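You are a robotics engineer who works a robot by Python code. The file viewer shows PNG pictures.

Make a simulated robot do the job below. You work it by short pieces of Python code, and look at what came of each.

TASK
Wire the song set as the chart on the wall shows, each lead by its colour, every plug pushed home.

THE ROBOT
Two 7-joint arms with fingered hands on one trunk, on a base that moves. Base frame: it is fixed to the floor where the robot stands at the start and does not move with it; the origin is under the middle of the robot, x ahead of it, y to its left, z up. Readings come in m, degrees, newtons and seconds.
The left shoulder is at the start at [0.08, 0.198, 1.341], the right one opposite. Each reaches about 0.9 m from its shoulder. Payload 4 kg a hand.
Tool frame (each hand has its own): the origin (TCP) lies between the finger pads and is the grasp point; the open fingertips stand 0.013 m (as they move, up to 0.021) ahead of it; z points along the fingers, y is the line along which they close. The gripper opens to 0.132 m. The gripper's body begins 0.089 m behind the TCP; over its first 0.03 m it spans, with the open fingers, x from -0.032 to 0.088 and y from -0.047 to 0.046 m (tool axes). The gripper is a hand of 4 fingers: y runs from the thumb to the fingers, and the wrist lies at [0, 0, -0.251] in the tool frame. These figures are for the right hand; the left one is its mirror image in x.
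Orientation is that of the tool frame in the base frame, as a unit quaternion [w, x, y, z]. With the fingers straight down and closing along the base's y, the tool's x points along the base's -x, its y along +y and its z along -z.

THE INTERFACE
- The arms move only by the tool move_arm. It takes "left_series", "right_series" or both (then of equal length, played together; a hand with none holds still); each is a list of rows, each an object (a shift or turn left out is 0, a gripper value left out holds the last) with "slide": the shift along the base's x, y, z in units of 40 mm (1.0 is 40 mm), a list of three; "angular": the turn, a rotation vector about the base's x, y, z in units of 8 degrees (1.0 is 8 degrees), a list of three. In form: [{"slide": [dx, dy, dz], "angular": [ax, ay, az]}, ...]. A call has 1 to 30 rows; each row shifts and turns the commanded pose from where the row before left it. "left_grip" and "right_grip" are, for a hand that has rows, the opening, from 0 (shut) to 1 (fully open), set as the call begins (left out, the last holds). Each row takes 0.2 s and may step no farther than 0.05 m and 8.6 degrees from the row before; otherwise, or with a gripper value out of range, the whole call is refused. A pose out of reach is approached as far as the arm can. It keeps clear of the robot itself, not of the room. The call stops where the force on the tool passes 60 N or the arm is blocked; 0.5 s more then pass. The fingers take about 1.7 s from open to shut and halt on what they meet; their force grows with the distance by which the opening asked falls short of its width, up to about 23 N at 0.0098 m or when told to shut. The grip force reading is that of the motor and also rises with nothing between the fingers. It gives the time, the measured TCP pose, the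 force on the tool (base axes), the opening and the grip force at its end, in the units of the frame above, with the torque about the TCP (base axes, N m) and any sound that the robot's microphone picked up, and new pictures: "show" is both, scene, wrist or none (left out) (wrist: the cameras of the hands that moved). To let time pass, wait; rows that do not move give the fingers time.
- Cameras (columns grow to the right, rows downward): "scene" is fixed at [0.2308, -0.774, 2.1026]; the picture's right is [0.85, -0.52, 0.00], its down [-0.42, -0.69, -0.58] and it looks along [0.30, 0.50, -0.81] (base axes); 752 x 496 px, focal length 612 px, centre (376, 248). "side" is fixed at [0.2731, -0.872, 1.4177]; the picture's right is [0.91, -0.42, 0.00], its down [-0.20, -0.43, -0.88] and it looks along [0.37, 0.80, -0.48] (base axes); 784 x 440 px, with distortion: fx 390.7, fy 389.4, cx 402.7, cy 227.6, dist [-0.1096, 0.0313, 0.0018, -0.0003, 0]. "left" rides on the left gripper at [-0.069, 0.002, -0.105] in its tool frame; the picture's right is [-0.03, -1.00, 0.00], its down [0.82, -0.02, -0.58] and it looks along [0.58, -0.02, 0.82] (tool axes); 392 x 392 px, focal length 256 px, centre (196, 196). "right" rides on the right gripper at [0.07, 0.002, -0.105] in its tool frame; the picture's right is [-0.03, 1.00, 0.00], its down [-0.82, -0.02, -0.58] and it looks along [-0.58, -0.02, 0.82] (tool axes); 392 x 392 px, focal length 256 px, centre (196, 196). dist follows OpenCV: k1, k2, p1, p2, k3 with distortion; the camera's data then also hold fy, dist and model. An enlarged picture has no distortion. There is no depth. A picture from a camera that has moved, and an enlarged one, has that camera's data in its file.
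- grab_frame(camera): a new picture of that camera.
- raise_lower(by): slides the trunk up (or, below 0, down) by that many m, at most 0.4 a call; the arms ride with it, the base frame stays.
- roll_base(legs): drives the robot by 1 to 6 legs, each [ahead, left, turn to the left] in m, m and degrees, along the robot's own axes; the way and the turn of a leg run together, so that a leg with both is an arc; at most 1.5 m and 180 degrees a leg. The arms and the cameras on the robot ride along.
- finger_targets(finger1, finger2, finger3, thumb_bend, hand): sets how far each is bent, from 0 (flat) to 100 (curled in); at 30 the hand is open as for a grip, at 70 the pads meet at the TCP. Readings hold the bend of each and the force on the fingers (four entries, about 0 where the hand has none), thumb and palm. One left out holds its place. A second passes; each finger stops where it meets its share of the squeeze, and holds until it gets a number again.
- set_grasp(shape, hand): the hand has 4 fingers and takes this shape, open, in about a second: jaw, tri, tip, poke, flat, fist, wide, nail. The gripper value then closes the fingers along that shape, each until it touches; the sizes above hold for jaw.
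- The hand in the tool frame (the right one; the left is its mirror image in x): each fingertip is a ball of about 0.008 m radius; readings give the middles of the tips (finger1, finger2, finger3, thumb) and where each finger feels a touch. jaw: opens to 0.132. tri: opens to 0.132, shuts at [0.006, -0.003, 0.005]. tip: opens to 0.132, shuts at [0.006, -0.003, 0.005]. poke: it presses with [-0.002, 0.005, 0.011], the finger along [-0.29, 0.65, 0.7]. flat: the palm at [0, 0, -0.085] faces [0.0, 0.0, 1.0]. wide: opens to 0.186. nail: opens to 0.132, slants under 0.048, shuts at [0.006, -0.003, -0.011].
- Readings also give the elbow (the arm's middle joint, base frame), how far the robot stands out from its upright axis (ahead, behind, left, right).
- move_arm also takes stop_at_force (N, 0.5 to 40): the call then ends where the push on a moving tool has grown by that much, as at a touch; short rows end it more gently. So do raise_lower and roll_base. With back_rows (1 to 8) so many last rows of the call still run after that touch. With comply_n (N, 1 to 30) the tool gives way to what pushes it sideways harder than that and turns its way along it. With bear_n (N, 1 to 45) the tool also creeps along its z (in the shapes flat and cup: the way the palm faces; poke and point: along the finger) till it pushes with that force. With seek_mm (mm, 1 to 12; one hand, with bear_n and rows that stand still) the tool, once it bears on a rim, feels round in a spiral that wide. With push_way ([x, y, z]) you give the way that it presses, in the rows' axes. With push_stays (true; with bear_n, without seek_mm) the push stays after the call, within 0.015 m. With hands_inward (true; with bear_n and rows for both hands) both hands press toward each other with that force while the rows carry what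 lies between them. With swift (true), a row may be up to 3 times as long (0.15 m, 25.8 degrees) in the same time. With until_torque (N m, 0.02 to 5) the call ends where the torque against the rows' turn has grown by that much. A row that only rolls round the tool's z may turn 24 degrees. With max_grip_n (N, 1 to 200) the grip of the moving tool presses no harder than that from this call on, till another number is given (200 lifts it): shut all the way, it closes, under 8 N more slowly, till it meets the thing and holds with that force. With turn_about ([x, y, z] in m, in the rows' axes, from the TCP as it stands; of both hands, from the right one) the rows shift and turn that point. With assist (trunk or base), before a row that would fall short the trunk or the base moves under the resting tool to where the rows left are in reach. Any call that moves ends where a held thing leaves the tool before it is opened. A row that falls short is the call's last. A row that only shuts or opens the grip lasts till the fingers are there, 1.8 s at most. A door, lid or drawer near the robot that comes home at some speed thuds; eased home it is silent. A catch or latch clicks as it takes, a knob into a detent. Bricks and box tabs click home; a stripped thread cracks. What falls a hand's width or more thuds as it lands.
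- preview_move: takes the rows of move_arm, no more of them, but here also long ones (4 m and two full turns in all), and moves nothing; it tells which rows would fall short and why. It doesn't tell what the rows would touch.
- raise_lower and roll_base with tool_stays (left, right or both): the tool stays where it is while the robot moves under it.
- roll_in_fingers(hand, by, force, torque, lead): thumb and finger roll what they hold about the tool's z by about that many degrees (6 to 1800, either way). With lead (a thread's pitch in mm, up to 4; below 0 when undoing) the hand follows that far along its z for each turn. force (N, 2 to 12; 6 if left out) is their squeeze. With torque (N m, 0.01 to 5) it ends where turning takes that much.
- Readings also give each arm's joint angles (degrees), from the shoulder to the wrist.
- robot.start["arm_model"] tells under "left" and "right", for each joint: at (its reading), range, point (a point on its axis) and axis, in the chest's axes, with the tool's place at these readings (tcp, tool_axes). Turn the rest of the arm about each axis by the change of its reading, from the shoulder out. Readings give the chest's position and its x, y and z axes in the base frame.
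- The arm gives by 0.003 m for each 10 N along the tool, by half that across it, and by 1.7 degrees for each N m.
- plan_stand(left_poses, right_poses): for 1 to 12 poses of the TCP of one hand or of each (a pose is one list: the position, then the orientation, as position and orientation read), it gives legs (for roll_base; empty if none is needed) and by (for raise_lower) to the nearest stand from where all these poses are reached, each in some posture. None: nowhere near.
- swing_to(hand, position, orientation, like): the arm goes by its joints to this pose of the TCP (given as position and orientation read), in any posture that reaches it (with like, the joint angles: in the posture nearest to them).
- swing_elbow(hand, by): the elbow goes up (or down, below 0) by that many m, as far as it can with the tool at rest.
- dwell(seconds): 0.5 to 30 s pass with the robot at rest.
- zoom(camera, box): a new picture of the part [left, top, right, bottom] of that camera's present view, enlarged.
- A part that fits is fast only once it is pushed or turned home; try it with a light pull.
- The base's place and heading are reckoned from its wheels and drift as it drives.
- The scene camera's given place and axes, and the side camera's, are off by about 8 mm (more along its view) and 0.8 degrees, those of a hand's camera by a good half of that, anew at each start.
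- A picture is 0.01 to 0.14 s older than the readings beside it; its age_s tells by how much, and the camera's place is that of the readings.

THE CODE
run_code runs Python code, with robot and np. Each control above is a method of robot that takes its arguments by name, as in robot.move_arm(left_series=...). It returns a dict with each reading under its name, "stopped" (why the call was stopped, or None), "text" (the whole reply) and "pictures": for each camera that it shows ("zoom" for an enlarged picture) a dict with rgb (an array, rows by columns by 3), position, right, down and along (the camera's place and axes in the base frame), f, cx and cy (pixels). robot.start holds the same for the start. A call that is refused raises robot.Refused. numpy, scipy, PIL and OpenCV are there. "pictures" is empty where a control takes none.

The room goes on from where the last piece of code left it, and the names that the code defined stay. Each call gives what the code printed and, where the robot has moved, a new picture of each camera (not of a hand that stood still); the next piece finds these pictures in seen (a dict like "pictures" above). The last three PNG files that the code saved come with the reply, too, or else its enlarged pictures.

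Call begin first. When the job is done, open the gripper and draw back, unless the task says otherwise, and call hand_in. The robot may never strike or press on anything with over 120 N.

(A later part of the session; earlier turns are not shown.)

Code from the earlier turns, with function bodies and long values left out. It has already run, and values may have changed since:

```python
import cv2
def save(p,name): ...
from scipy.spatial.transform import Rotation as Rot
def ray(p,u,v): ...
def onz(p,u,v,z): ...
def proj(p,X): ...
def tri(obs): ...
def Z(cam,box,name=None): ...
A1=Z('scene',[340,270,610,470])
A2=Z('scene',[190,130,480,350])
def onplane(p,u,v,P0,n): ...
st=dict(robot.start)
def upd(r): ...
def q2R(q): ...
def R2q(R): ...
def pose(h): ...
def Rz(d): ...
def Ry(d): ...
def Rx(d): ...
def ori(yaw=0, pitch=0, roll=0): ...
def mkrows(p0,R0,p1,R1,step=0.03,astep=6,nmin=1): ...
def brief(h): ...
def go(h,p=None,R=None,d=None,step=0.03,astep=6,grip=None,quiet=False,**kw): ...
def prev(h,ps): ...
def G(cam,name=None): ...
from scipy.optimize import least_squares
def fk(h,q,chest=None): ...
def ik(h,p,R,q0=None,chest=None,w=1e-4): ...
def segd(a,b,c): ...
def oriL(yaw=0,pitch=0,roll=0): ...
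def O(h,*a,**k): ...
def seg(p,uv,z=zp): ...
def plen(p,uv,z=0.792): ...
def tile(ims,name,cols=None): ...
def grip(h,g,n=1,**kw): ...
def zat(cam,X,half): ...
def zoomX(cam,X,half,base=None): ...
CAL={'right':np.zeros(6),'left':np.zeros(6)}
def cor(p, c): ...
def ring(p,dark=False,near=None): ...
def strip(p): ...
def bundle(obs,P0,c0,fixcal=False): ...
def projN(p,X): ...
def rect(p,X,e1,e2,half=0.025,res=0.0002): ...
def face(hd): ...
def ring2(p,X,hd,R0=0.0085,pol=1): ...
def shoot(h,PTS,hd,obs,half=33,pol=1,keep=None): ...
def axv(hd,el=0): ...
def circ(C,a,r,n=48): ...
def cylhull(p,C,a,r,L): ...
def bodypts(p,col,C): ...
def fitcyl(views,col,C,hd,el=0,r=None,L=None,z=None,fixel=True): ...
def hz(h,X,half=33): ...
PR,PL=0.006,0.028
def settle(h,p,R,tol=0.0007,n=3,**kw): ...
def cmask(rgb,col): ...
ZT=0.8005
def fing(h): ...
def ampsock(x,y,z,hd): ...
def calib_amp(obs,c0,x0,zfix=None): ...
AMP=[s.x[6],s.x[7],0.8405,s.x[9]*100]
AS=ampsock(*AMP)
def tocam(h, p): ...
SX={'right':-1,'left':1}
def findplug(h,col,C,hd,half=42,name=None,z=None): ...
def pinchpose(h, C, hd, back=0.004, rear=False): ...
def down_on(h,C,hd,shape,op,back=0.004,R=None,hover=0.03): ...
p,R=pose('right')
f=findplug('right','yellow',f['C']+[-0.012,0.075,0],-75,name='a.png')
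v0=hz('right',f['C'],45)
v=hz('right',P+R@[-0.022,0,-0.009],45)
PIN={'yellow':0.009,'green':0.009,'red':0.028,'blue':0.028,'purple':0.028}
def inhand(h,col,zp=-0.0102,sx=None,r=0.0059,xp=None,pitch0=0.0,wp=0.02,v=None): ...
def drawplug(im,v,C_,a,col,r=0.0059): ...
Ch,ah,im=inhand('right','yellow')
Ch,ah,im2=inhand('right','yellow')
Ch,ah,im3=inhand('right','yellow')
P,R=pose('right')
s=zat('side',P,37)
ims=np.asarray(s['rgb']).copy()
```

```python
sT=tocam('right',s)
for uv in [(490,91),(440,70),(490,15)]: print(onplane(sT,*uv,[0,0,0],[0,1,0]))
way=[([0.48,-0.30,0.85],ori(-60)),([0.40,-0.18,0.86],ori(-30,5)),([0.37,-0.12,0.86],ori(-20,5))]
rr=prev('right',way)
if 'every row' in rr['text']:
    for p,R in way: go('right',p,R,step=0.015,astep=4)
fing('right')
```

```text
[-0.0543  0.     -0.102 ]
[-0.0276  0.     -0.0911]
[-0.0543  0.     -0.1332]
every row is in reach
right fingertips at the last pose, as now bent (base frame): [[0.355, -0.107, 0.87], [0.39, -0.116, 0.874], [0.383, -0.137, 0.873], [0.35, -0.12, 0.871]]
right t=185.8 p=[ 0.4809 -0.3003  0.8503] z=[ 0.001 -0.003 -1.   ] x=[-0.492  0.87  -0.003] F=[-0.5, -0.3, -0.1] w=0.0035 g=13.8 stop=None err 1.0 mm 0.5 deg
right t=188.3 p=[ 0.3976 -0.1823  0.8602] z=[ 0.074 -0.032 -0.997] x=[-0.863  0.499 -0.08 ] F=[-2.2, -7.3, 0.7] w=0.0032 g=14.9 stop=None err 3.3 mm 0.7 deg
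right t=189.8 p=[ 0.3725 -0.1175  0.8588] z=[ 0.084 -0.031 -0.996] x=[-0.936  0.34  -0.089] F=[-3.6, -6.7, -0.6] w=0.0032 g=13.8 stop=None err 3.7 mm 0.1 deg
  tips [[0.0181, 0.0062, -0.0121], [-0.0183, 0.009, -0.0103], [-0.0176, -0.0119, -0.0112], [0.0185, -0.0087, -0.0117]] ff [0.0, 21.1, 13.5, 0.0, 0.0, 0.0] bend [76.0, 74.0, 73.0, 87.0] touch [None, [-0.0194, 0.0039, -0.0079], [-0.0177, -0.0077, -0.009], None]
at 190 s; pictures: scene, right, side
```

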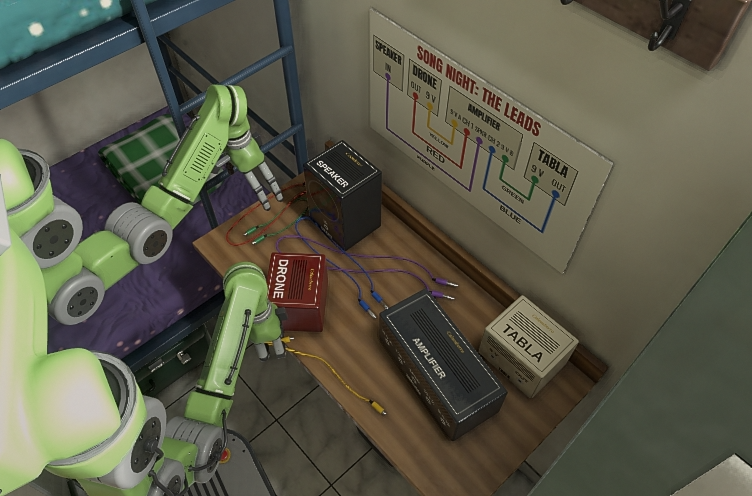

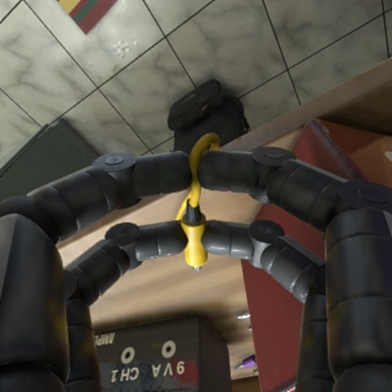

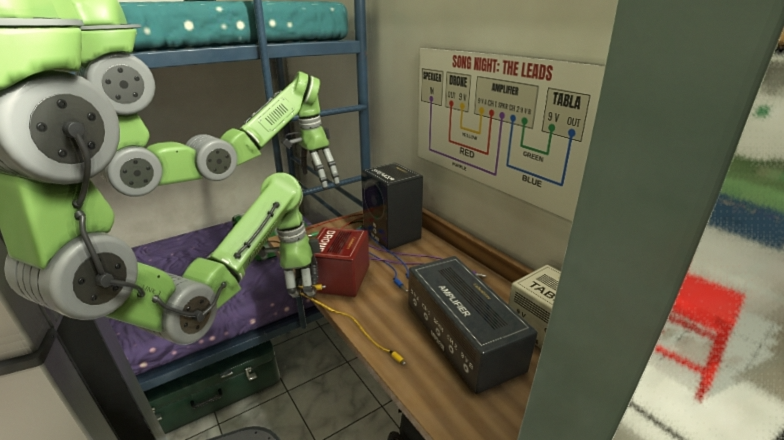

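```python
go('right',d=[-0.01,-0.04,0.0],step=0.01); fing('right')
A3=Z('scene',[230,220,400,350],'a.png')
Ch,ah,im=inhand('right','yellow'); tile([im],'b.png')
```

```text
right t=191.3 p=[ 0.3618 -0.1579  0.8594] z=[ 0.081 -0.034 -0.996] x=[-0.937  0.338 -0.088] F=[-0.3, -0.8, 0.4] w=0.0033 g=14.2 stop=None err 1.0 mm 0.3 deg
  tips [[0.0181, 0.0062, -0.0121], [-0.0183, 0.009, -0.0103], [-0.0176, -0.0119, -0.0112], [0.0185, -0.0087, -0.0117]] ff [0.0, 12.3, 11.2, 0.0, 0.1, 0.1] bend [76.0, 74.0, 73.0, 87.0] touch [None, [-0.0191, 0.0042, -0.0081], [-0.0188, -0.007, -0.0093], None]
in hand C [-0.0239 -0.0008 -0.0096] s 0.006 yaw/pitch deg [1.2 5.3] med 0.061
at 192 s; pictures: scene, right, side, a.png, b.png
```

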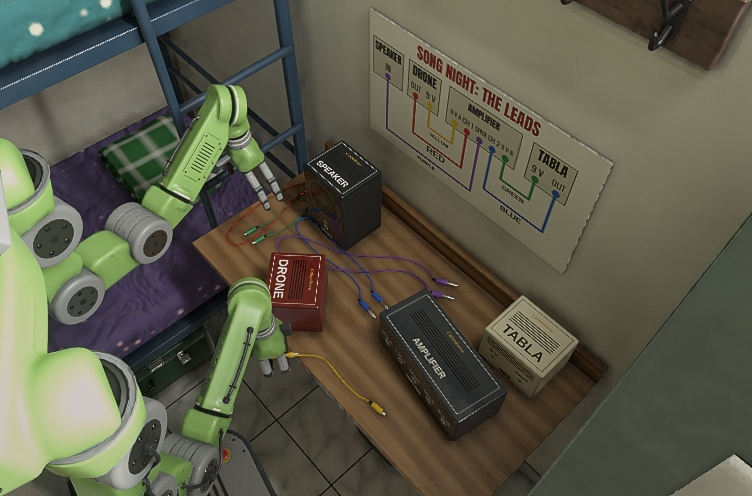

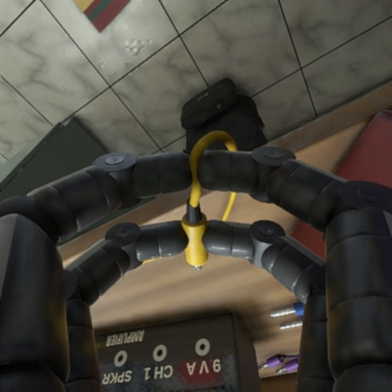

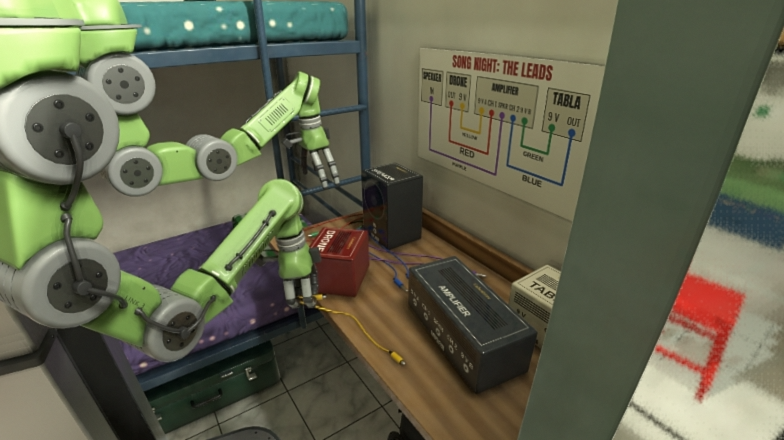

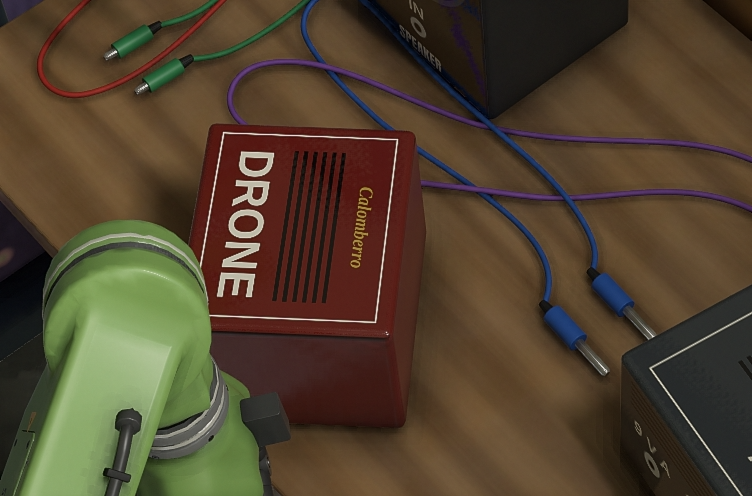

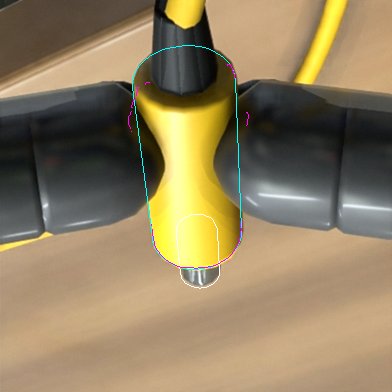

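```python
OFF=np.array([0.001,-0.007,0.008])
def sc(p,u,v,z): return onz(p,u,v,z-OFF[2])+OFF
for n,uv in dict(fl=(211,124),bl=(416,132),br=(388,337)).items(): print(n,sc(A3,*uv,0.91))
for n,uv in dict(fl=(244,364),bl=(334,293),br=(433,376),fr=(341,454)).items(): print('orig',n,sc(A2,*uv,0.91))
for n,uv in dict(fl=(305,78),bl=(391,23),br=(482,94),fr=(393,152)).items(): print('spk',n,sc(A2,*uv,1.008))
def mkbox(fl,bl,br,top):
    fl,bl,br=[np.array(x[:2]) for x in(fl,bl,br)]; c=(fl+br)/2; d=bl-fl; w=bl-br
    hd=np.degrees(np.arctan2(d[1],d[0])+np.arctan2(-w[0],w[1]))/2
    return dict(c=c,hd=hd,d=np.linalg.norm(d),w=np.linalg.norm(w),top=top,bot=0.80)
BOX={'drone':mkbox(sc(A3,211,124,.91),sc(A3,416,132,.91),sc(A3,388,337,.91),0.911),
 'spk':mkbox(sc(A2,305,78,1.008),sc(A2,391,23,1.008),sc(A2,482,94,1.008),1.01),
 'tabla':mkbox(sc(A1,401,146,.91),sc(A1,493,62,.91),sc(A1,634,177,.91),0.911),
 'amp':dict(c=np.array([0.661,-0.352]),hd=-0.9,d=0.13,w=0.302,top=0.911,bot=0.8)}
ORIG={k:dict(v) for k,v in BOX.items()}; ORIG['drone']=mkbox(sc(A2,244,364,.91),sc(A2,334,293,.91),sc(A2,433,376,.91),0.911)
def wbox(p0,depth,width,top,bot,hd=11.1,dy=0):
    a=axv(hd)[:2]; return dict(c=np.array(p0)+a*depth/2+dy*np.array([-a[1],a[0]]),hd=hd,d=depth,w=width,top=top,bot=bot)
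BOX['table']=wbox([0.408,-0.153],0.5,0.92,0.7995,0.76)
BOX['rail']=wbox([0.872,-0.07],0.03,0.92,0.84,0.8)
BOX['wall']=wbox([0.887,-0.06],0.1,3,2.5,0)
BOX['cab']=wbox([0.55,-0.93],0.6,0.48,2.0,0)
BOX['post1']=dict(c=np.array([0.407,0.385]),hd=11,d=0.04,w=0.04,top=2,bot=0)
BOX['ladder']=dict(c=np.array([0.57,0.425]),hd=13,d=0.38,w=0.04,top=2,bot=0)
BOX['bunk']=wbox([-1.2,0.57],1.95,0.97,1.6,1.31,hd=11.1)
for k,v in BOX.items(): print(k,v)
print(ORIG['drone'])
def boxd(B,X):
    a=axv(B['hd'])[:2]; d=X[:,:2]-B['c']; L=np.c_[np.abs(d@a)-B['d']/2,np.abs(d@[-a[1],a[0]])-B['w']/2,np.abs(X[:,2]-(B['top']+B['bot'])/2)-(B['top']-B['bot'])/2]
    return np.linalg.norm(np.clip(L,0,None),axis=1)+np.minimum(L.max(1),0)
def handsph(h,shape,w):
    S=[]
    if shape=='nail' and w<0.05: J=[(0.008+w/2,-0.011,0.008),(0.028+w/2,-0.0216,0.0105),(0.052+w*0.4,-0.042,0.013),(0.033,-0.09,0.013)]
    else: J=[(0.008+w/2,0.005,0.009),(0.024+w*0.36,-0.012,0.0105),(0.038+w*0.22,-0.042,0.013),(0.033,-0.09,0.013)]
    J=np.array(J); J=np.r_[J,(J[1:]+J[:-1])/2]
    for x in(-0.018,0.018):
        for s in(-1,1):
            for y,z,r in J: S.append([x,s*y,z,r])
    for z in(-0.102,-0.125,-0.15):
        for x in(-0.018,0.018):
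            for y in(-0.03,0,0.03): S.append([x,y,z,0.017])
    S+=[[-0.046,0,-0.107,0.011],[-0.046,0,-0.126,0.011],[0.075,0,-0.11,0.021],[0.05,0,-0.125,0.012],[0,0,-0.18,0.042],[0,0,-0.22,0.045],[0,0,-0.255,0.052]]
    S=np.array(S)
    if h=='left': S[:,0]*=-1
    return S
def bodysph(h,p,R,q,shape,w):
    S=handsph(h,shape,w); X=S[:,:3]@R.T+p; rad=list(S[:,3]); names=['hand']*len(X); X=list(X)
    P=fk(h,q)[2]
    for i,r_ in[(2,0.075),(3,0.07)]: X.append(P[i]); rad.append(r_); names.append('elbow')
    for i,r_ in[(2,0.055),(3,0.055),(4,0.048)]:
        for t in np.linspace(0,1,5): X.append(P[i]*(1-t)+P[i+1]*t); rad.append(r_); names.append('arm')
    return np.array(X),np.array(rad),names
def check(h,way,shape=None,w=None,skip=(),verbose=True,start=None):
    shape=shape or st[h+'_shape']; w=max(st[h+'_width'],0.008) if w is None else w
    p0,R0=pose(h) if start is None else start; q=np.array(st[h+'_joint angles']); out={}; worst=0
    oh='left' if h=='right' else 'right'; Xo,ro,_=bodysph(oh,*pose(oh),st[oh+'_joint angles'],st[oh+'_shape'],st[oh+'_width'])
    for j,(p1,R1) in enumerate(way):
        p1=np.array(p1,float); rv=Rot.from_matrix(R1@R0.T).as_rotvec(); n=int(max(1,np.linalg.norm(p1-p0)/0.015,np.linalg.norm(rv)/0.12))
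        for t in np.arange(1,n+1)/n:
            p=p0+(p1-p0)*t; R=Rot.from_rotvec(rv*t).as_matrix()@R0
            q,e=ik(h,p,R,q); worst=max(worst,e); X,rad,names=bodysph(h,p,R,q,shape,w)
            ds={k:boxd(B,X)-rad for k,B in BOX.items() if k not in skip}
            ds['other']=(np.linalg.norm(X[:,None]-Xo[None],axis=2)-ro[None]).min(1)-rad
            for k,d in ds.items():
                i=np.argmin(d)
                if k not in out or d[i]<out[k][0]: out[k]=(round(float(d[i]),3),names[i],j,round(float(t),2))
        p0,R0=p1,R1
    if verbose: print('clear',{k:v for k,v in out.items() if v[0]<0.035},'ik',round(worst,4),q.round(0))
    return min(v[0] for v in out.values()),worst
print(BOX['drone'])
tgt=AS['9VA']; pre=tgt-axv(AMP[3])*0.068+[0,0,0.0102]
way=[([0.42,-0.22,0.86],ori(-10)),(pre,ori(AMP[3]))]
check('right',way)
```

```text
fl [0.461  0.0776 0.91  ]
bl [0.5684 0.005  0.91  ]
br [ 0.4832 -0.1168  0.91  ]
orig fl [ 0.4224 -0.0275  0.91  ]
orig bl [0.5423 0.0026 0.91  ]
orig br [ 0.5798 -0.14    0.91  ]
orig fr [ 0.4581 -0.1699  0.91  ]
spk fl [0.6244 0.2073 1.008 ]
spk bl [0.7464 0.2324 1.008 ]
spk br [0.7771 0.0867 1.008 ]
spk fr [0.6543 0.0651 1.008 ]
drone {'c': array([ 0.4721, -0.0196]), 'hd': np.float64(-34.50380129216015), 'd': np.float64(0.1296257586116598), 'w': np.float64(0.14865010258630118), 'top': 0.911, 'bot': 0.8}
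spk {'c': array([0.7008, 0.147 ]), 'hd': np.float64(11.765883914832578), 'd': np.float64(0.12446762641869373), 'w': np.float64(0.14888652285099727), 'top': 1.01, 'bot': 0.8}
tabla {'c': array([ 0.8512, -0.4198]), 'hd': np.float64(11.259654989006407), 'd': np.float64(0.1283423755380814), 'w': np.float64(0.159485192654712), 'top': 0.911, 'bot': 0.8}
amp {'c': array([ 0.661, -0.352]), 'hd': -0.9, 'd': 0.13, 'w': 0.302, 'top': 0.911, 'bot': 0.8}
table {'c': array([ 0.6533, -0.1049]), 'hd': 11.1, 'd': 0.5, 'w': 0.92, 'top': 0.7995, 'bot': 0.76}
rail {'c': array([ 0.8867, -0.0671]), 'hd': 11.1, 'd': 0.03, 'w': 0.92, 'top': 0.84, 'bot': 0.8}
wall {'c': array([ 0.9361, -0.0504]), 'hd': 11.1, 'd': 0.1, 'w': 3, 'top': 2.5, 'bot': 0}
cab {'c': array([ 0.8444, -0.8722]), 'hd': 11.1, 'd': 0.6, 'w': 0.48, 'top': 2.0, 'bot': 0}
post1 {'c': array([0.407, 0.385]), 'hd': 11, 'd': 0.04, 'w': 0.04, 'top': 2, 'bot': 0}
ladder {'c': array([0.57 , 0.425]), 'hd': 13, 'd': 0.38, 'w': 0.04, 'top': 2, 'bot': 0}
bunk {'c': array([-0.2432,  0.7577]), 'hd': 11.1, 'd': 1.95, 'w': 0.97, 'top': 1.6, 'bot': 1.31}
{'c': array([ 0.5011, -0.0838]), 'hd': np.float64(14.414352191799903), 'd': np.float64(0.12361254787756604), 'w': np.float64(0.1474547323237345), 'top': 0.911, 'bot': 0.8}
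{'c': array([ 0.4721, -0.0196]), 'hd': np.float64(-34.50380129216015), 'd': np.float64(0.1296257586116598), 'w': np.float64(0.14865010258630118), 'top': 0.911, 'bot': 0.8}
clear {} ik 0.0 [-17.   9.  33.  59. 135. 126.  63.]
at 192 s; pictures: none, as the robot has not moved
```

```python
def safe(h,way,minc=0.004,shape=None,w=None,skip=(),step=0.02,astep=5,force=None,**kw):
    c,e=check(h,way,shape,w,skip)
    if c<minc: print('NOT MOVING: clearance',c); return False
    p0,R0=pose(h); rows=[]
    for p1,R1 in way: rows+=mkrows(p0,R0,p1,R1,0.05,8); p0,R0=np.array(p1,float),R1
    if len(rows)<=30:
        t=robot.preview_move(**{h+'_series':rows})['text']
        if 'every row' not in t: print('NOT MOVING:',t); return False
    for i,(p,R) in enumerate(way):
        r=go(h,p,R,step=step,astep=astep,quiet=i<len(way)-1,**({'stop_at_force':force} if force else {}),**kw)
        if r['stopped'] or np.linalg.norm(pose(h)[0]-p)>0.012 or np.linalg.norm(st[h+'_ft_force'])>5: print('HALT',brief(h)); return False
    return True
def seesock(h,X,hd,pol=1,half=33):
    z=hz(h,X,half); uv,sc_,rad,rms,Xc=ring2(z,X,hd,pol=pol)
    o,d=ray(z,*uv); Xz=o+d*(X[2]-o[2])/d[2]
    Xr=o+(Xc-o)*0.0086/rad if pol>0 else Xc
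    print('ring score',round(sc_,2),'rms',round(rms*1000,3),'on face',Xc,'on z',Xz,'by size',Xr,'rad',round(rad*1000,2))
    return dict(face=Xc,z=Xz,size=Xr,ok=sc_>0.7 and rms<0.00015,pic=z)
def aim(h,col,Ch,ah,sock,hd,gap,el=0):
    # tool pose that puts the pin's tip 'gap' before the socket, plug along the socket's axis
    P,R=pose(h); n=axv(hd,el); aw=R@ah
    hw=np.degrees(np.arctan2(aw[1],aw[0])); ew=np.degrees(np.arcsin(aw[2]))
    R1=Rz(hd)@Ry(ew-el)@Rz(-hw)@R
    tip=Ch+ah*(PL/2+PIN[col]); return sock-n*gap-R1@tip,R1
if safe('right',way):
    Ch,ah,im=inhand('right','yellow'); ss=seesock('right',AS['9VA'],AMP[3])
    p1,R1=aim('right','yellow',Ch,ah,ss['z'],AMP[3],0.010); safe('right',[(p1,R1)]); settle('right',p1,R1)
    Ch,ah,im=inhand('right','yellow'); ss=seesock('right',AS['9VA'],AMP[3])
    P,R=pose('right'); print('tip',P+R@(Ch+ah*(PL/2+0.009)),'axis',R@ah)
    tile([im,ss['pic']],'a.png'); save(zat('side',AS['9VA'],37),'b.png')
```

```text
clear {} ik 0.0 [-17.   9.  33.  59. 135. 126.  63.]
right t=196.3 p=[ 0.5301 -0.2384  0.8501] z=[-0.006 -0.004 -1.   ] x=[-1.     0.014  0.006] F=[-0.7, 1.0, 0.4] w=0.0033 g=14.1 stop=None err 1.5 mm 0.4 deg
in hand C [-0.0196 -0.0033 -0.01  ] s 0.0016 yaw/pitch deg [0.3 7.7] med 0.08
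ring score 0.52 rms 0.024 on face [ 0.5977 -0.2416  0.8395] on z [ 0.5965 -0.2416  0.8405] by size [ 0.5935 -0.2414  0.8429] rad 8.87
clear {'amp': (0.025, 'hand', 0, 1.0), 'table': (0.029, 'hand', 0, 1.0)} ik 0.0 [-18.   9.  25.  67. 139. 114.  71.]
right t=197.2 p=[ 0.5467 -0.2371  0.8284] z=[ 0.138 -0.004 -0.99 ] x=[-0.99   0.022 -0.138] F=[-0.9, 0.1, 0.2] w=0.0033 g=14.1 stop=None err 1.4 mm 0.3 deg
in hand C [-0.0202 -0.0016 -0.01  ] s 0.0022 yaw/pitch deg [0.3 5.7] med 0.098
ring score 0.51 rms 0.019 on face [ 0.5977 -0.2396  0.8402] on z [ 0.5972 -0.2396  0.8405] by size [ 0.5935 -0.2394  0.8427] rad 8.88
tip [ 0.5865 -0.2399  0.8408] axis [ 0.9995 -0.0155  0.0291]
at 199 s; pictures: scene, right, side, a.png, b.png
```

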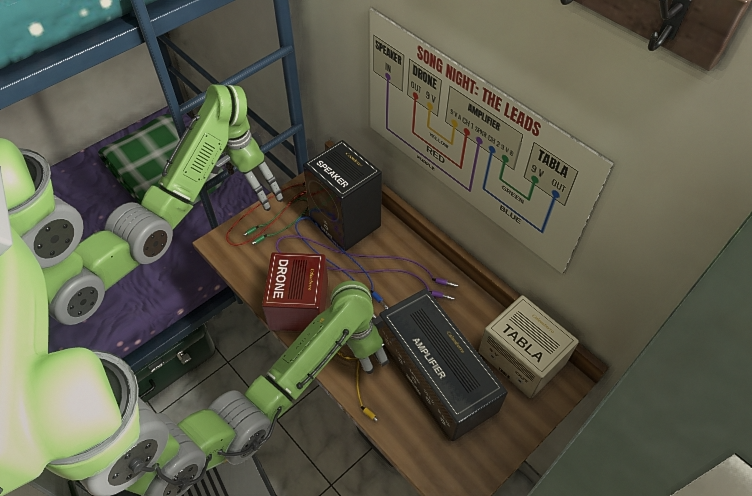

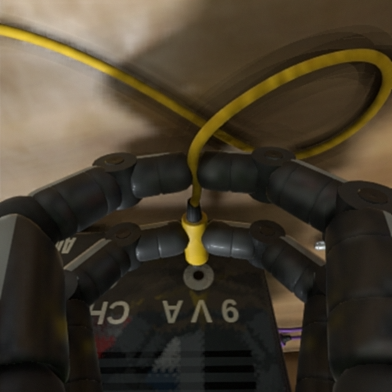

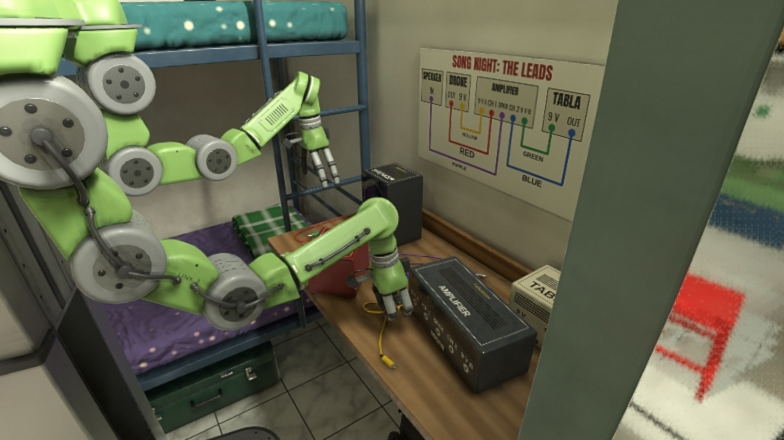

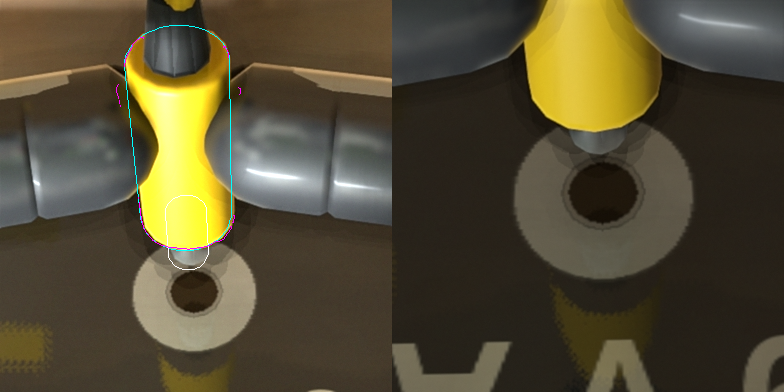

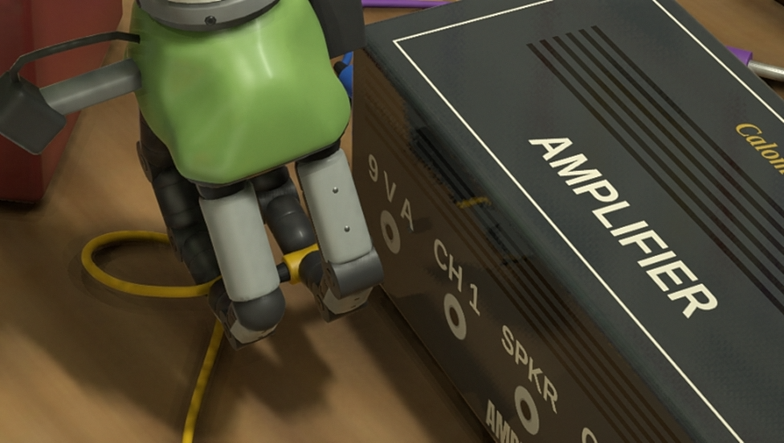

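```python
n=axv(AMP[3]); P0=pose('right')[0]
r=go('right',d=n*0.021,step=0.001,stop_at_force=3); fing('right')
print('advanced',(pose('right')[0]-P0)@n)
Ch,ah,im=inhand('right','yellow'); z=hz('right',AS['9VA'],33)
P,R=pose('right'); print('tip',P+R@(Ch+ah*(PL/2+0.009)),'axis',R@ah)
tile([im,z],'a.png'); save(zat('side',AS['9VA'],37),'b.png')
```

```text
right t=201.8 p=[ 0.5549 -0.2393  0.8275] z=[ 0.128 -0.005 -0.992] x=[-0.992  0.02  -0.128] F=[0.4, -0.2, 0.4] w=0.0033 g=14.4 stop=stopped in row 14 (right hand): the force on the tool changed by as much as was asked; the commanded pose now lies on the row's line, as far along as the tool got err 11.0 mm 0.0 deg
  tips [[0.0181, 0.0062, -0.0121], [-0.0183, 0.009, -0.0103], [-0.0176, -0.0119, -0.0112], [0.0185, -0.0087, -0.0117]] ff [0.0, 11.4, 12.2, 0.0, 0.0, 0.0] bend [76.0, 74.0, 73.0, 87.0] touch [None, [-0.018, 0.0045, -0.0077], [-0.0176, -0.0076, -0.0075], None]
advanced 0.010124574736600285
in hand C [-0.0209 -0.0007 -0.0098] s 0.003 yaw/pitch deg [0.4 7.9] med 0.056
tip [ 0.5974 -0.2407  0.8396] axis [ 0.9998 -0.014  -0.0107]
at 202 s; pictures: scene, right, side, a.png, b.png
```

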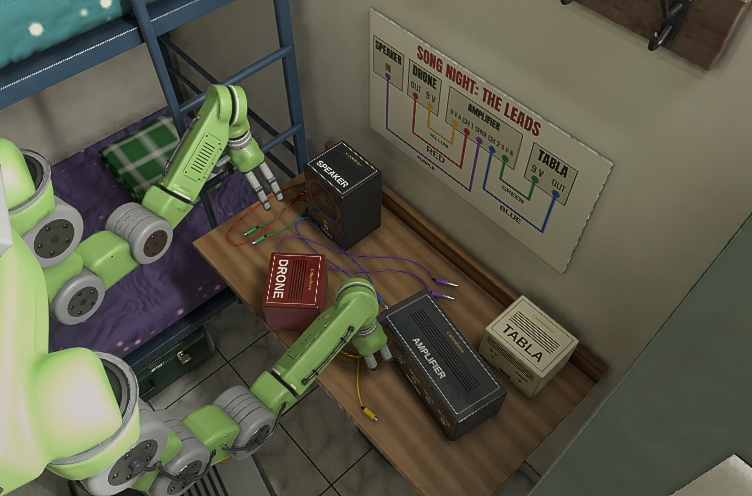

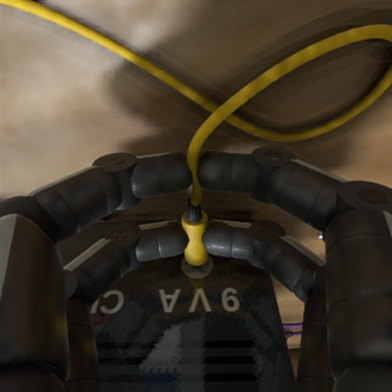

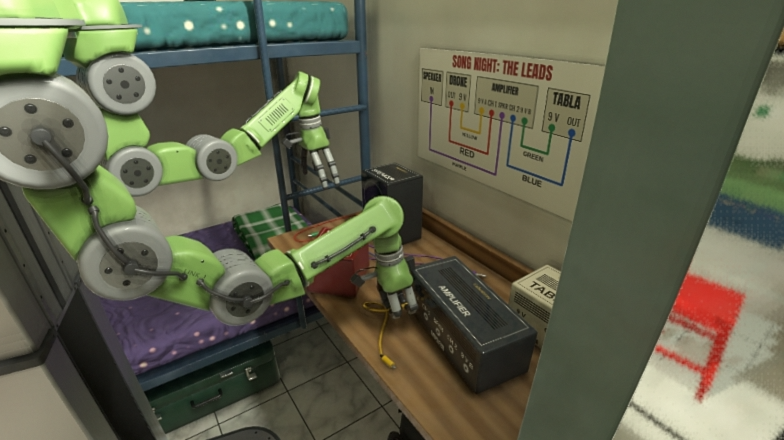

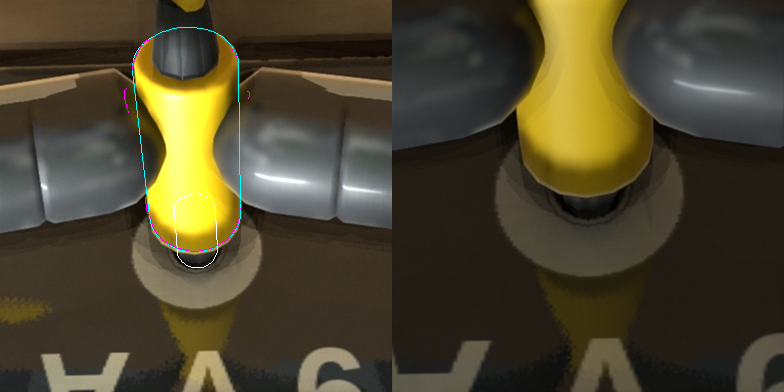

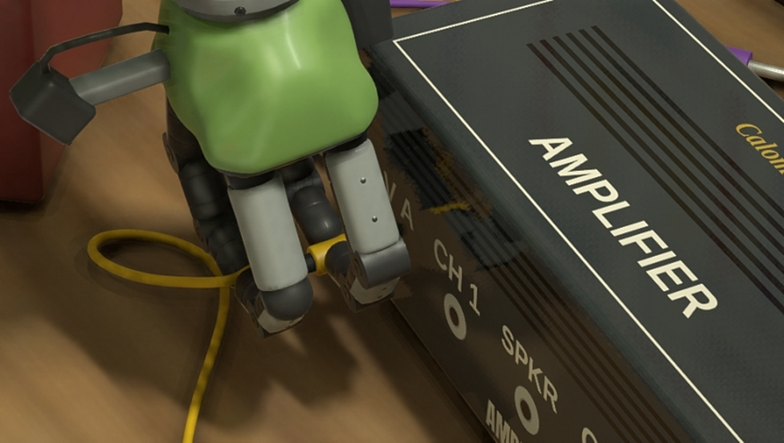

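```python
def tail(r):
    L=r['text'].split('\n'); i=[k for k,l in enumerate(L) if l.startswith('chest axes')][0]
    print('  |',' | '.join(L[i+1:]+[l for l in L[:i] if 'sound' in l or 'heard' in l or 'out of reach' in l or 'click' in l or 'felt' in l or 'seek' in l]))
P1=pose('right')[0]
r=grip('right',0,n=5,bear_n=12,push_way=[float(x) for x in n],seek_mm=4); print(r['text'])
print('moved',pose('right')[0]-P1)
Ch,ah,im=inhand('right','yellow'); z=hz('right',AS['9VA'],33)
tile([im,z],'a.png'); save(zat('side',AS['9VA'],37),'b.png')
```

```text
time: 218.8
left_position: [0.4994, 0.2025, 1.0182]
left_orientation: [-0.003, 0.995, 0.085, 0.044]
left_ft_force: [0.1, 0.1, 0.1]
left_mean force: [-0.05, 0.04, -0.01]
left_ft_torque: [0.01, -0.02, 0.0]
left_width: 0.1297
left_grasp_force: 0.0
left_shape: jaw
left_bend: [30.0, 30.0, 30.0, 31.0]
left_finger forces: [0.0, 0.0, 0.0, 0.0, 0.0, 0.0]
left_fingertips: [[-0.0182, 0.0735, 0.0048], [0.0184, 0.0744, 0.0049], [0.0182, -0.0736, 0.0048], [-0.0176, -0.0736, 0.0053]]
left_joint angles: [24.6, -6.8, 77.2, 48.8, 117.9, 152.1, 12.5]
left_elbow: [0.2186, 0.0796, 1.1533]
right_position: [0.5596, -0.2407, 0.8264]
right_orientation: [0.084, -0.013, 0.996, -0.009]
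right_ft_force: [-3.9, -0.8, 2.1]
right_mean force: [-5.67, 0.06, 0.07]
right_ft_torque: [-0.02, -0.05, -0.05]
right_width: 0.0035
right_grasp_force: 13.6
right_shape: nail
right_bend: [76.0, 74.0, 73.0, 87.0]
right_finger forces: [0.0, 11.6, 13.7, 0.0, 0.0, 0.0]
right_fingertips: [[0.0181, 0.0062, -0.0121], [-0.017, 0.01, -0.0114], [-0.018, -0.0115, -0.0106], [0.0185, -0.0087, -0.0117]]
right_touch: [-, [-0.0194, 0.0051, -0.0062], [-0.0196, -0.0067, -0.0068], -]
right_joint angles: [-18.0, 9.8, 23.3, 67.4, 140.0, 111.4, 69.6]
right_elbow: [0.2205, -0.3304, 1.0568]
right joints allow a turn about the tool's z of: [100.0, -250.0]
the right tool went since the first touch: [0.0028, -0.0022, -0.0001]
trunk travel left (down, up): [-0.752, 0.088]
robot x, y, heading: [-0.0055, -0.1797, -0.1]
stands out: [0.587, 0.275, 0.469, 0.283]
chest position: [0.0025, -0.1783, 1.3429]
chest axes: [[1.0, -0.0046, -0.0021], [0.0046, 1.0, -0.0004], [0.0021, 0.0004, 1.0]]
moved [ 0.0047 -0.0014 -0.0011]
in hand C [-0.0204 -0.     -0.0099] s 0.0024 yaw/pitch deg [-0.5  6.9] med 0.059
at 219 s; pictures: scene, right, side, a.png, b.png
```

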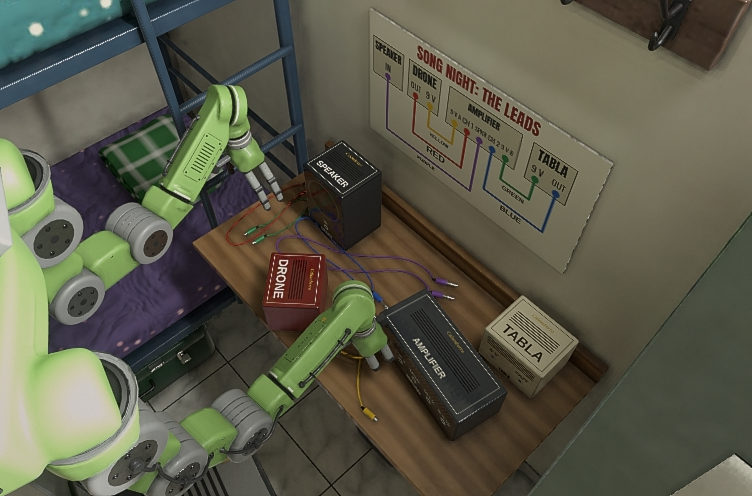

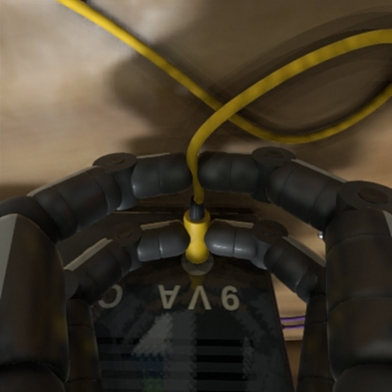

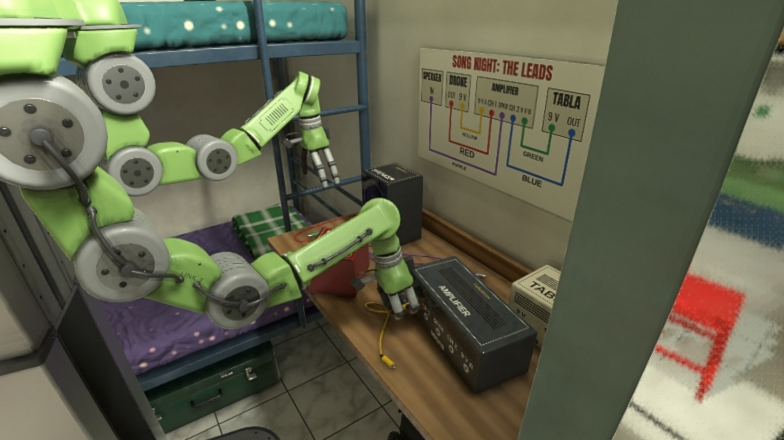

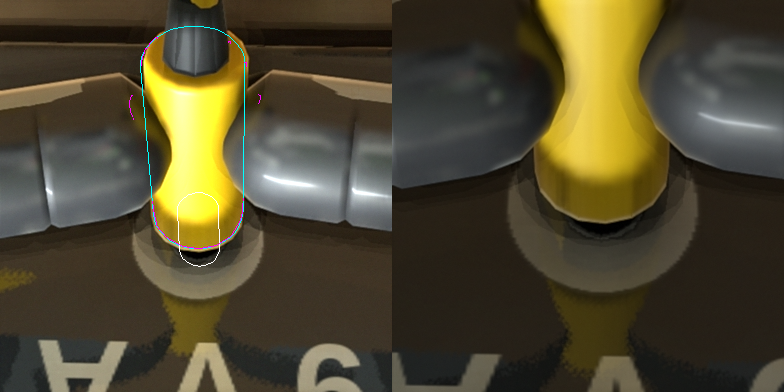

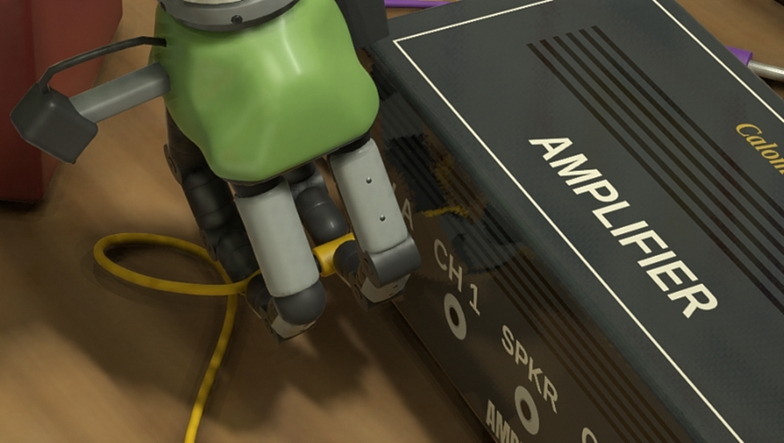

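```python
P1=pose('right')[0]
for i in range(2):
    r=grip('right',0,n=6,bear_n=12,push_way=[float(x) for x in n]); print(brief('right'),st.get('right_mean force')); tail(r); fing('right')
    print('moved',pose('right')[0]-P1)
Ch,ah,im=inhand('right','yellow'); z=hz('right',AS['9VA'],33)
tile([im,z],'a.png'); save(zat('side',AS['9VA'],37),'b.png')
```

```text
right t=220.1 p=[ 0.5601 -0.2406  0.8259] z=[ 0.17  -0.014 -0.985] x=[-0.985 -0.025 -0.169] F=[-11.9, -2.4, 1.6] w=0.0035 g=13.8 stop=None [-9.09, -1.43, 0.72]
  | 
  tips [[0.0181, 0.0062, -0.0121], [-0.017, 0.01, -0.0114], [-0.018, -0.0115, -0.0106], [0.0185, -0.0087, -0.0117]] ff [0.0, 11.5, 14.2, 0.1, 0.0, 0.1] bend [76.0, 74.0, 73.0, 87.0] touch [None, [-0.0184, 0.0049, -0.0071], [-0.0201, -0.0051, -0.0074], None]
moved [ 0.0005  0.0001 -0.0005]
right t=221.5 p=[ 0.5589 -0.2394  0.8264] z=[ 0.17  -0.014 -0.985] x=[-0.985 -0.025 -0.169] F=[-12.0, -2.8, 1.1] w=0.0036 g=13.8 stop=None [-12.04, -1.98, 1.24]
  | 
  tips [[0.0181, 0.0062, -0.0121], [-0.017, 0.01, -0.0114], [-0.018, -0.0115, -0.0106], [0.0185, -0.0087, -0.0117]] ff [0.0, 11.5, 14.2, 0.0, 0.1, 0.1] bend [76.0, 74.0, 73.0, 87.0] touch [None, [-0.0185, 0.005, -0.0065], [-0.0196, -0.0062, -0.007], None]
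moved [-0.0007  0.0013  0.    ]
in hand C [-0.0165 -0.0024 -0.0104] s -0.0015 yaw/pitch deg [-0.9  7.6] med 0.073
at 222 s; pictures: scene, side, a.png, b.png
```

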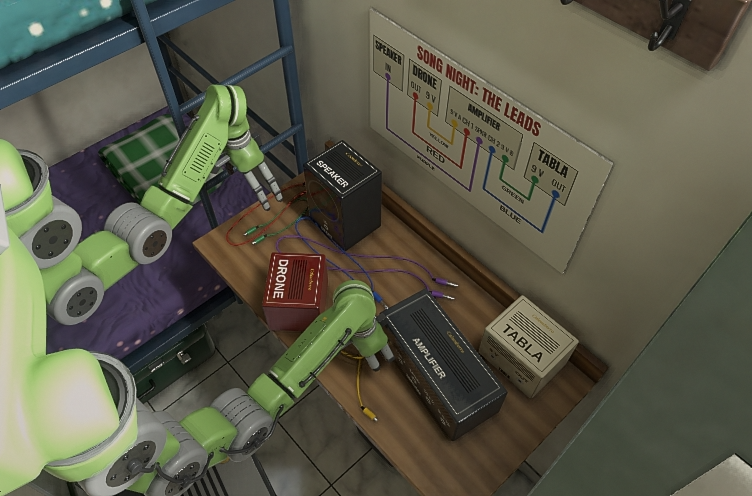

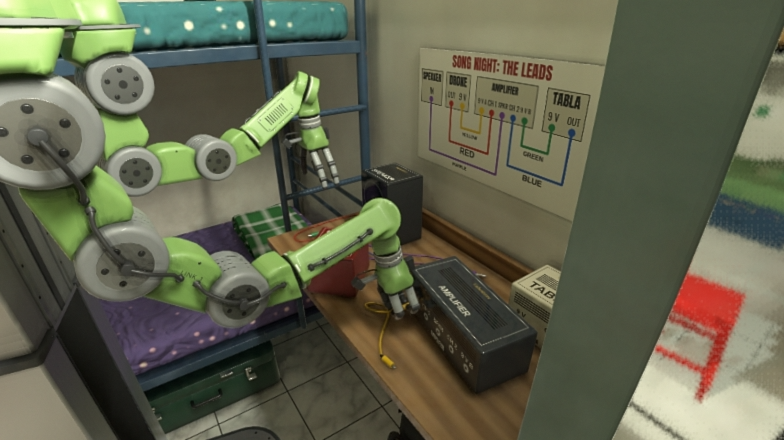

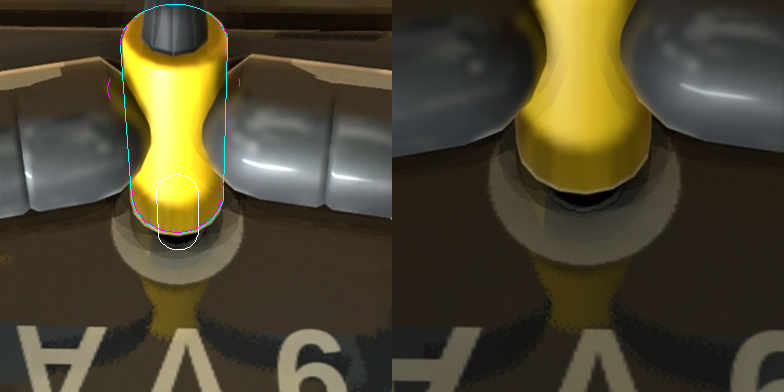

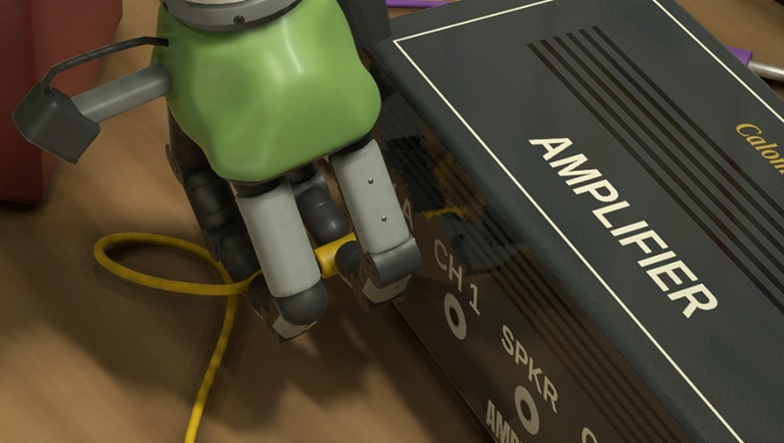

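```python
CT={}
for h in('right','left'):
    p=robot.start['pictures'][h]; P=np.array(robot.start[h+'_position']); R=q2R(robot.start[h+'_orientation'])
    CT[h]=dict(position=R.T@(p['position']-P),right=R.T@p['right'],down=R.T@p['down'],along=R.T@p['along']); print(h,CT[h])
def tocam(h,p):
    q=dict(p); q.update(CT[h]); return cor(q,CAL[h])
def campose(h,p):
    # tool pose that belongs to a (corrected) picture
    t=tocam(h,p); Mt=np.array([t['right'],t['down'],t['along']]).T; Mw=np.array([p['right'],p['down'],p['along']]).T
    R=Mw@Mt.T; return p['position']-R@t['position'],R
way=[([0.50,0.10,1.04],oriL(-40,10)),([0.56,-0.02,1.0],oriL(-80,15)),([0.585,-0.05,0.97],oriL(-90,15))]
if safe('left',way):
    b=G('left'); z=hz('left',AS['9VA'],33); tile([b,z],'a.png'); print(z['position'])
```

```text
right {'position': array([ 0.0686,  0.0015, -0.104 ]), 'right': array([-0.0269,  0.9997,  0.0003]), 'down': array([-0.8157, -0.0218, -0.578 ]), 'along': array([-0.5778, -0.0159,  0.8159])}
left {'position': array([-0.07  ,  0.0037, -0.1046]), 'right': array([-0.0247, -0.9997, -0.001 ]), 'down': array([ 0.8171, -0.0196, -0.5763]), 'along': array([ 0.5761, -0.0151,  0.8172])}
clear {} ik 0.0 [ -0.  12.  59.  37. 145. 135. -46.]
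left t=227.8 p=[ 0.5831 -0.0483  0.9716] z=[ 0.001 -0.269 -0.963] x=[ 0.007 -0.963  0.269] F=[-1.1, 0.1, 0.6] w=0.1297 g=0.1 stop=None err 3.0 mm 0.7 deg
[0.5809 0.0457 1.0544]
at 228 s; pictures: scene, left, side, a.png
```

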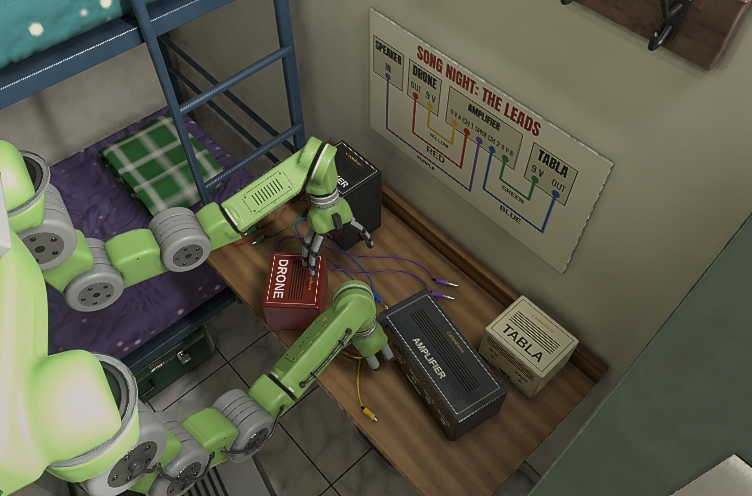

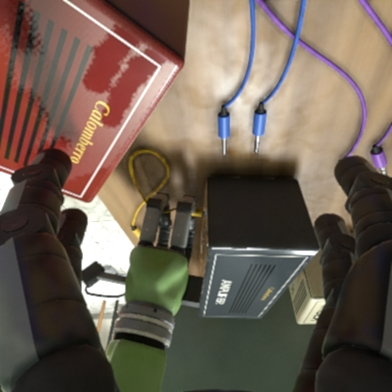

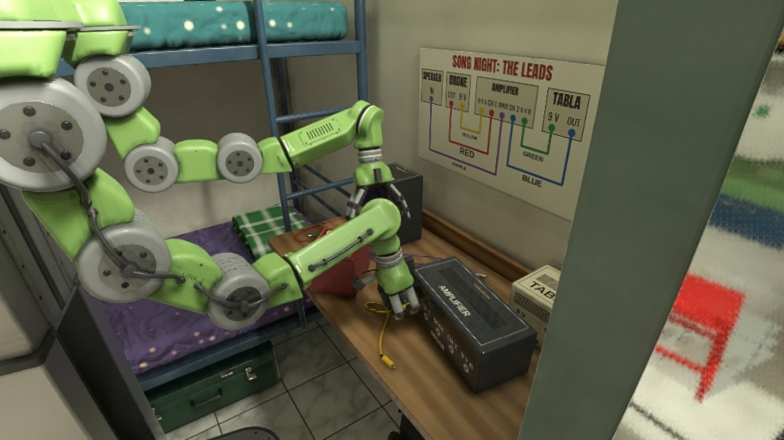

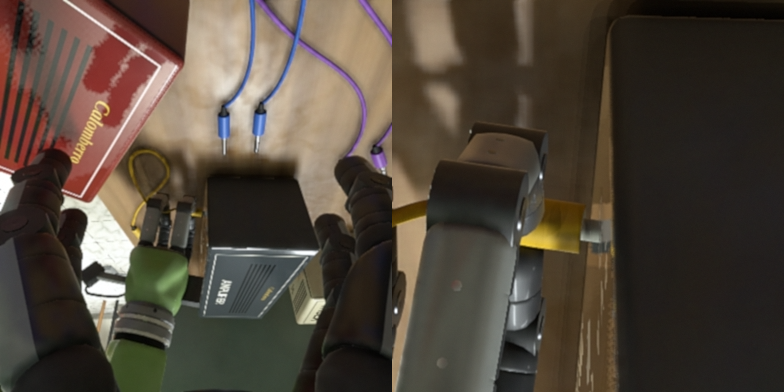

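```python
CT['right']['position']=np.array([0.0695,0.002,-0.105]); CT['left']['position']=np.array([-0.0695,0.002,-0.105])
def big(p,k=2,gain=1.5,crop=None):
    a=np.asarray(p['rgb'] if isinstance(p,dict) else p).astype(float)
    if crop: a=a[crop[1]:crop[3],crop[0]:crop[2]]
    return cv2.resize(np.clip(a*gain,0,255).astype(np.uint8),None,fx=k,fy=k,interpolation=cv2.INTER_CUBIC)
z0=hz('left',AS['9VA'],33)
P,R=pose('right'); tip=AS['9VA']-P
rv=Rot.from_matrix(ori(AMP[3],5.5)@R.T).as_rotvec(degrees=True)
r=upd(robot.move_arm(right_series=[{'angular':[float(x) for x in rv/5/8]}]*5,turn_about=[float(x) for x in tip],bear_n=8,push_way=[float(x) for x in n])); print(brief('right')); tail(r)
z1=hz('left',AS['9VA'],33)
r=grip('right',0,n=8,bear_n=16,push_way=[float(x) for x in n]); print(brief('right'),st.get('right_mean force')); tail(r); fing('right')
z2=hz('left',AS['9VA'],33)
tile([big(z,2,1.5,(90,140,270,320)) for z in(z0,z1,z2)],'a.png')
```

```text
right t=229.3 p=[ 0.5592 -0.239   0.8286] z=[ 0.098 -0.003 -0.995] x=[-0.995  0.012 -0.098] F=[-7.3, -1.0, 0.2] w=0.0036 g=13.9 stop=None
  | 
right t=231.0 p=[ 0.5618 -0.2382  0.8293] z=[ 0.092 -0.003 -0.996] x=[-0.996  0.012 -0.092] F=[-14.0, 0.0, 1.5] w=0.0037 g=14.3 stop=None [-13.04, -0.99, 0.75]
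  | 
  tips [[0.0181, 0.0062, -0.0121], [-0.017, 0.01, -0.0114], [-0.018, -0.0115, -0.0106], [0.0185, -0.0087, -0.0117]] ff [0.0, 12.1, 13.8, 0.0, 0.0, 0.1] bend [76.0, 74.0, 73.0, 87.0] touch [None, [-0.017, 0.0056, -0.0069], [-0.0183, -0.0059, -0.0072], None]
at 231 s; pictures: scene, right, side, a.png
```

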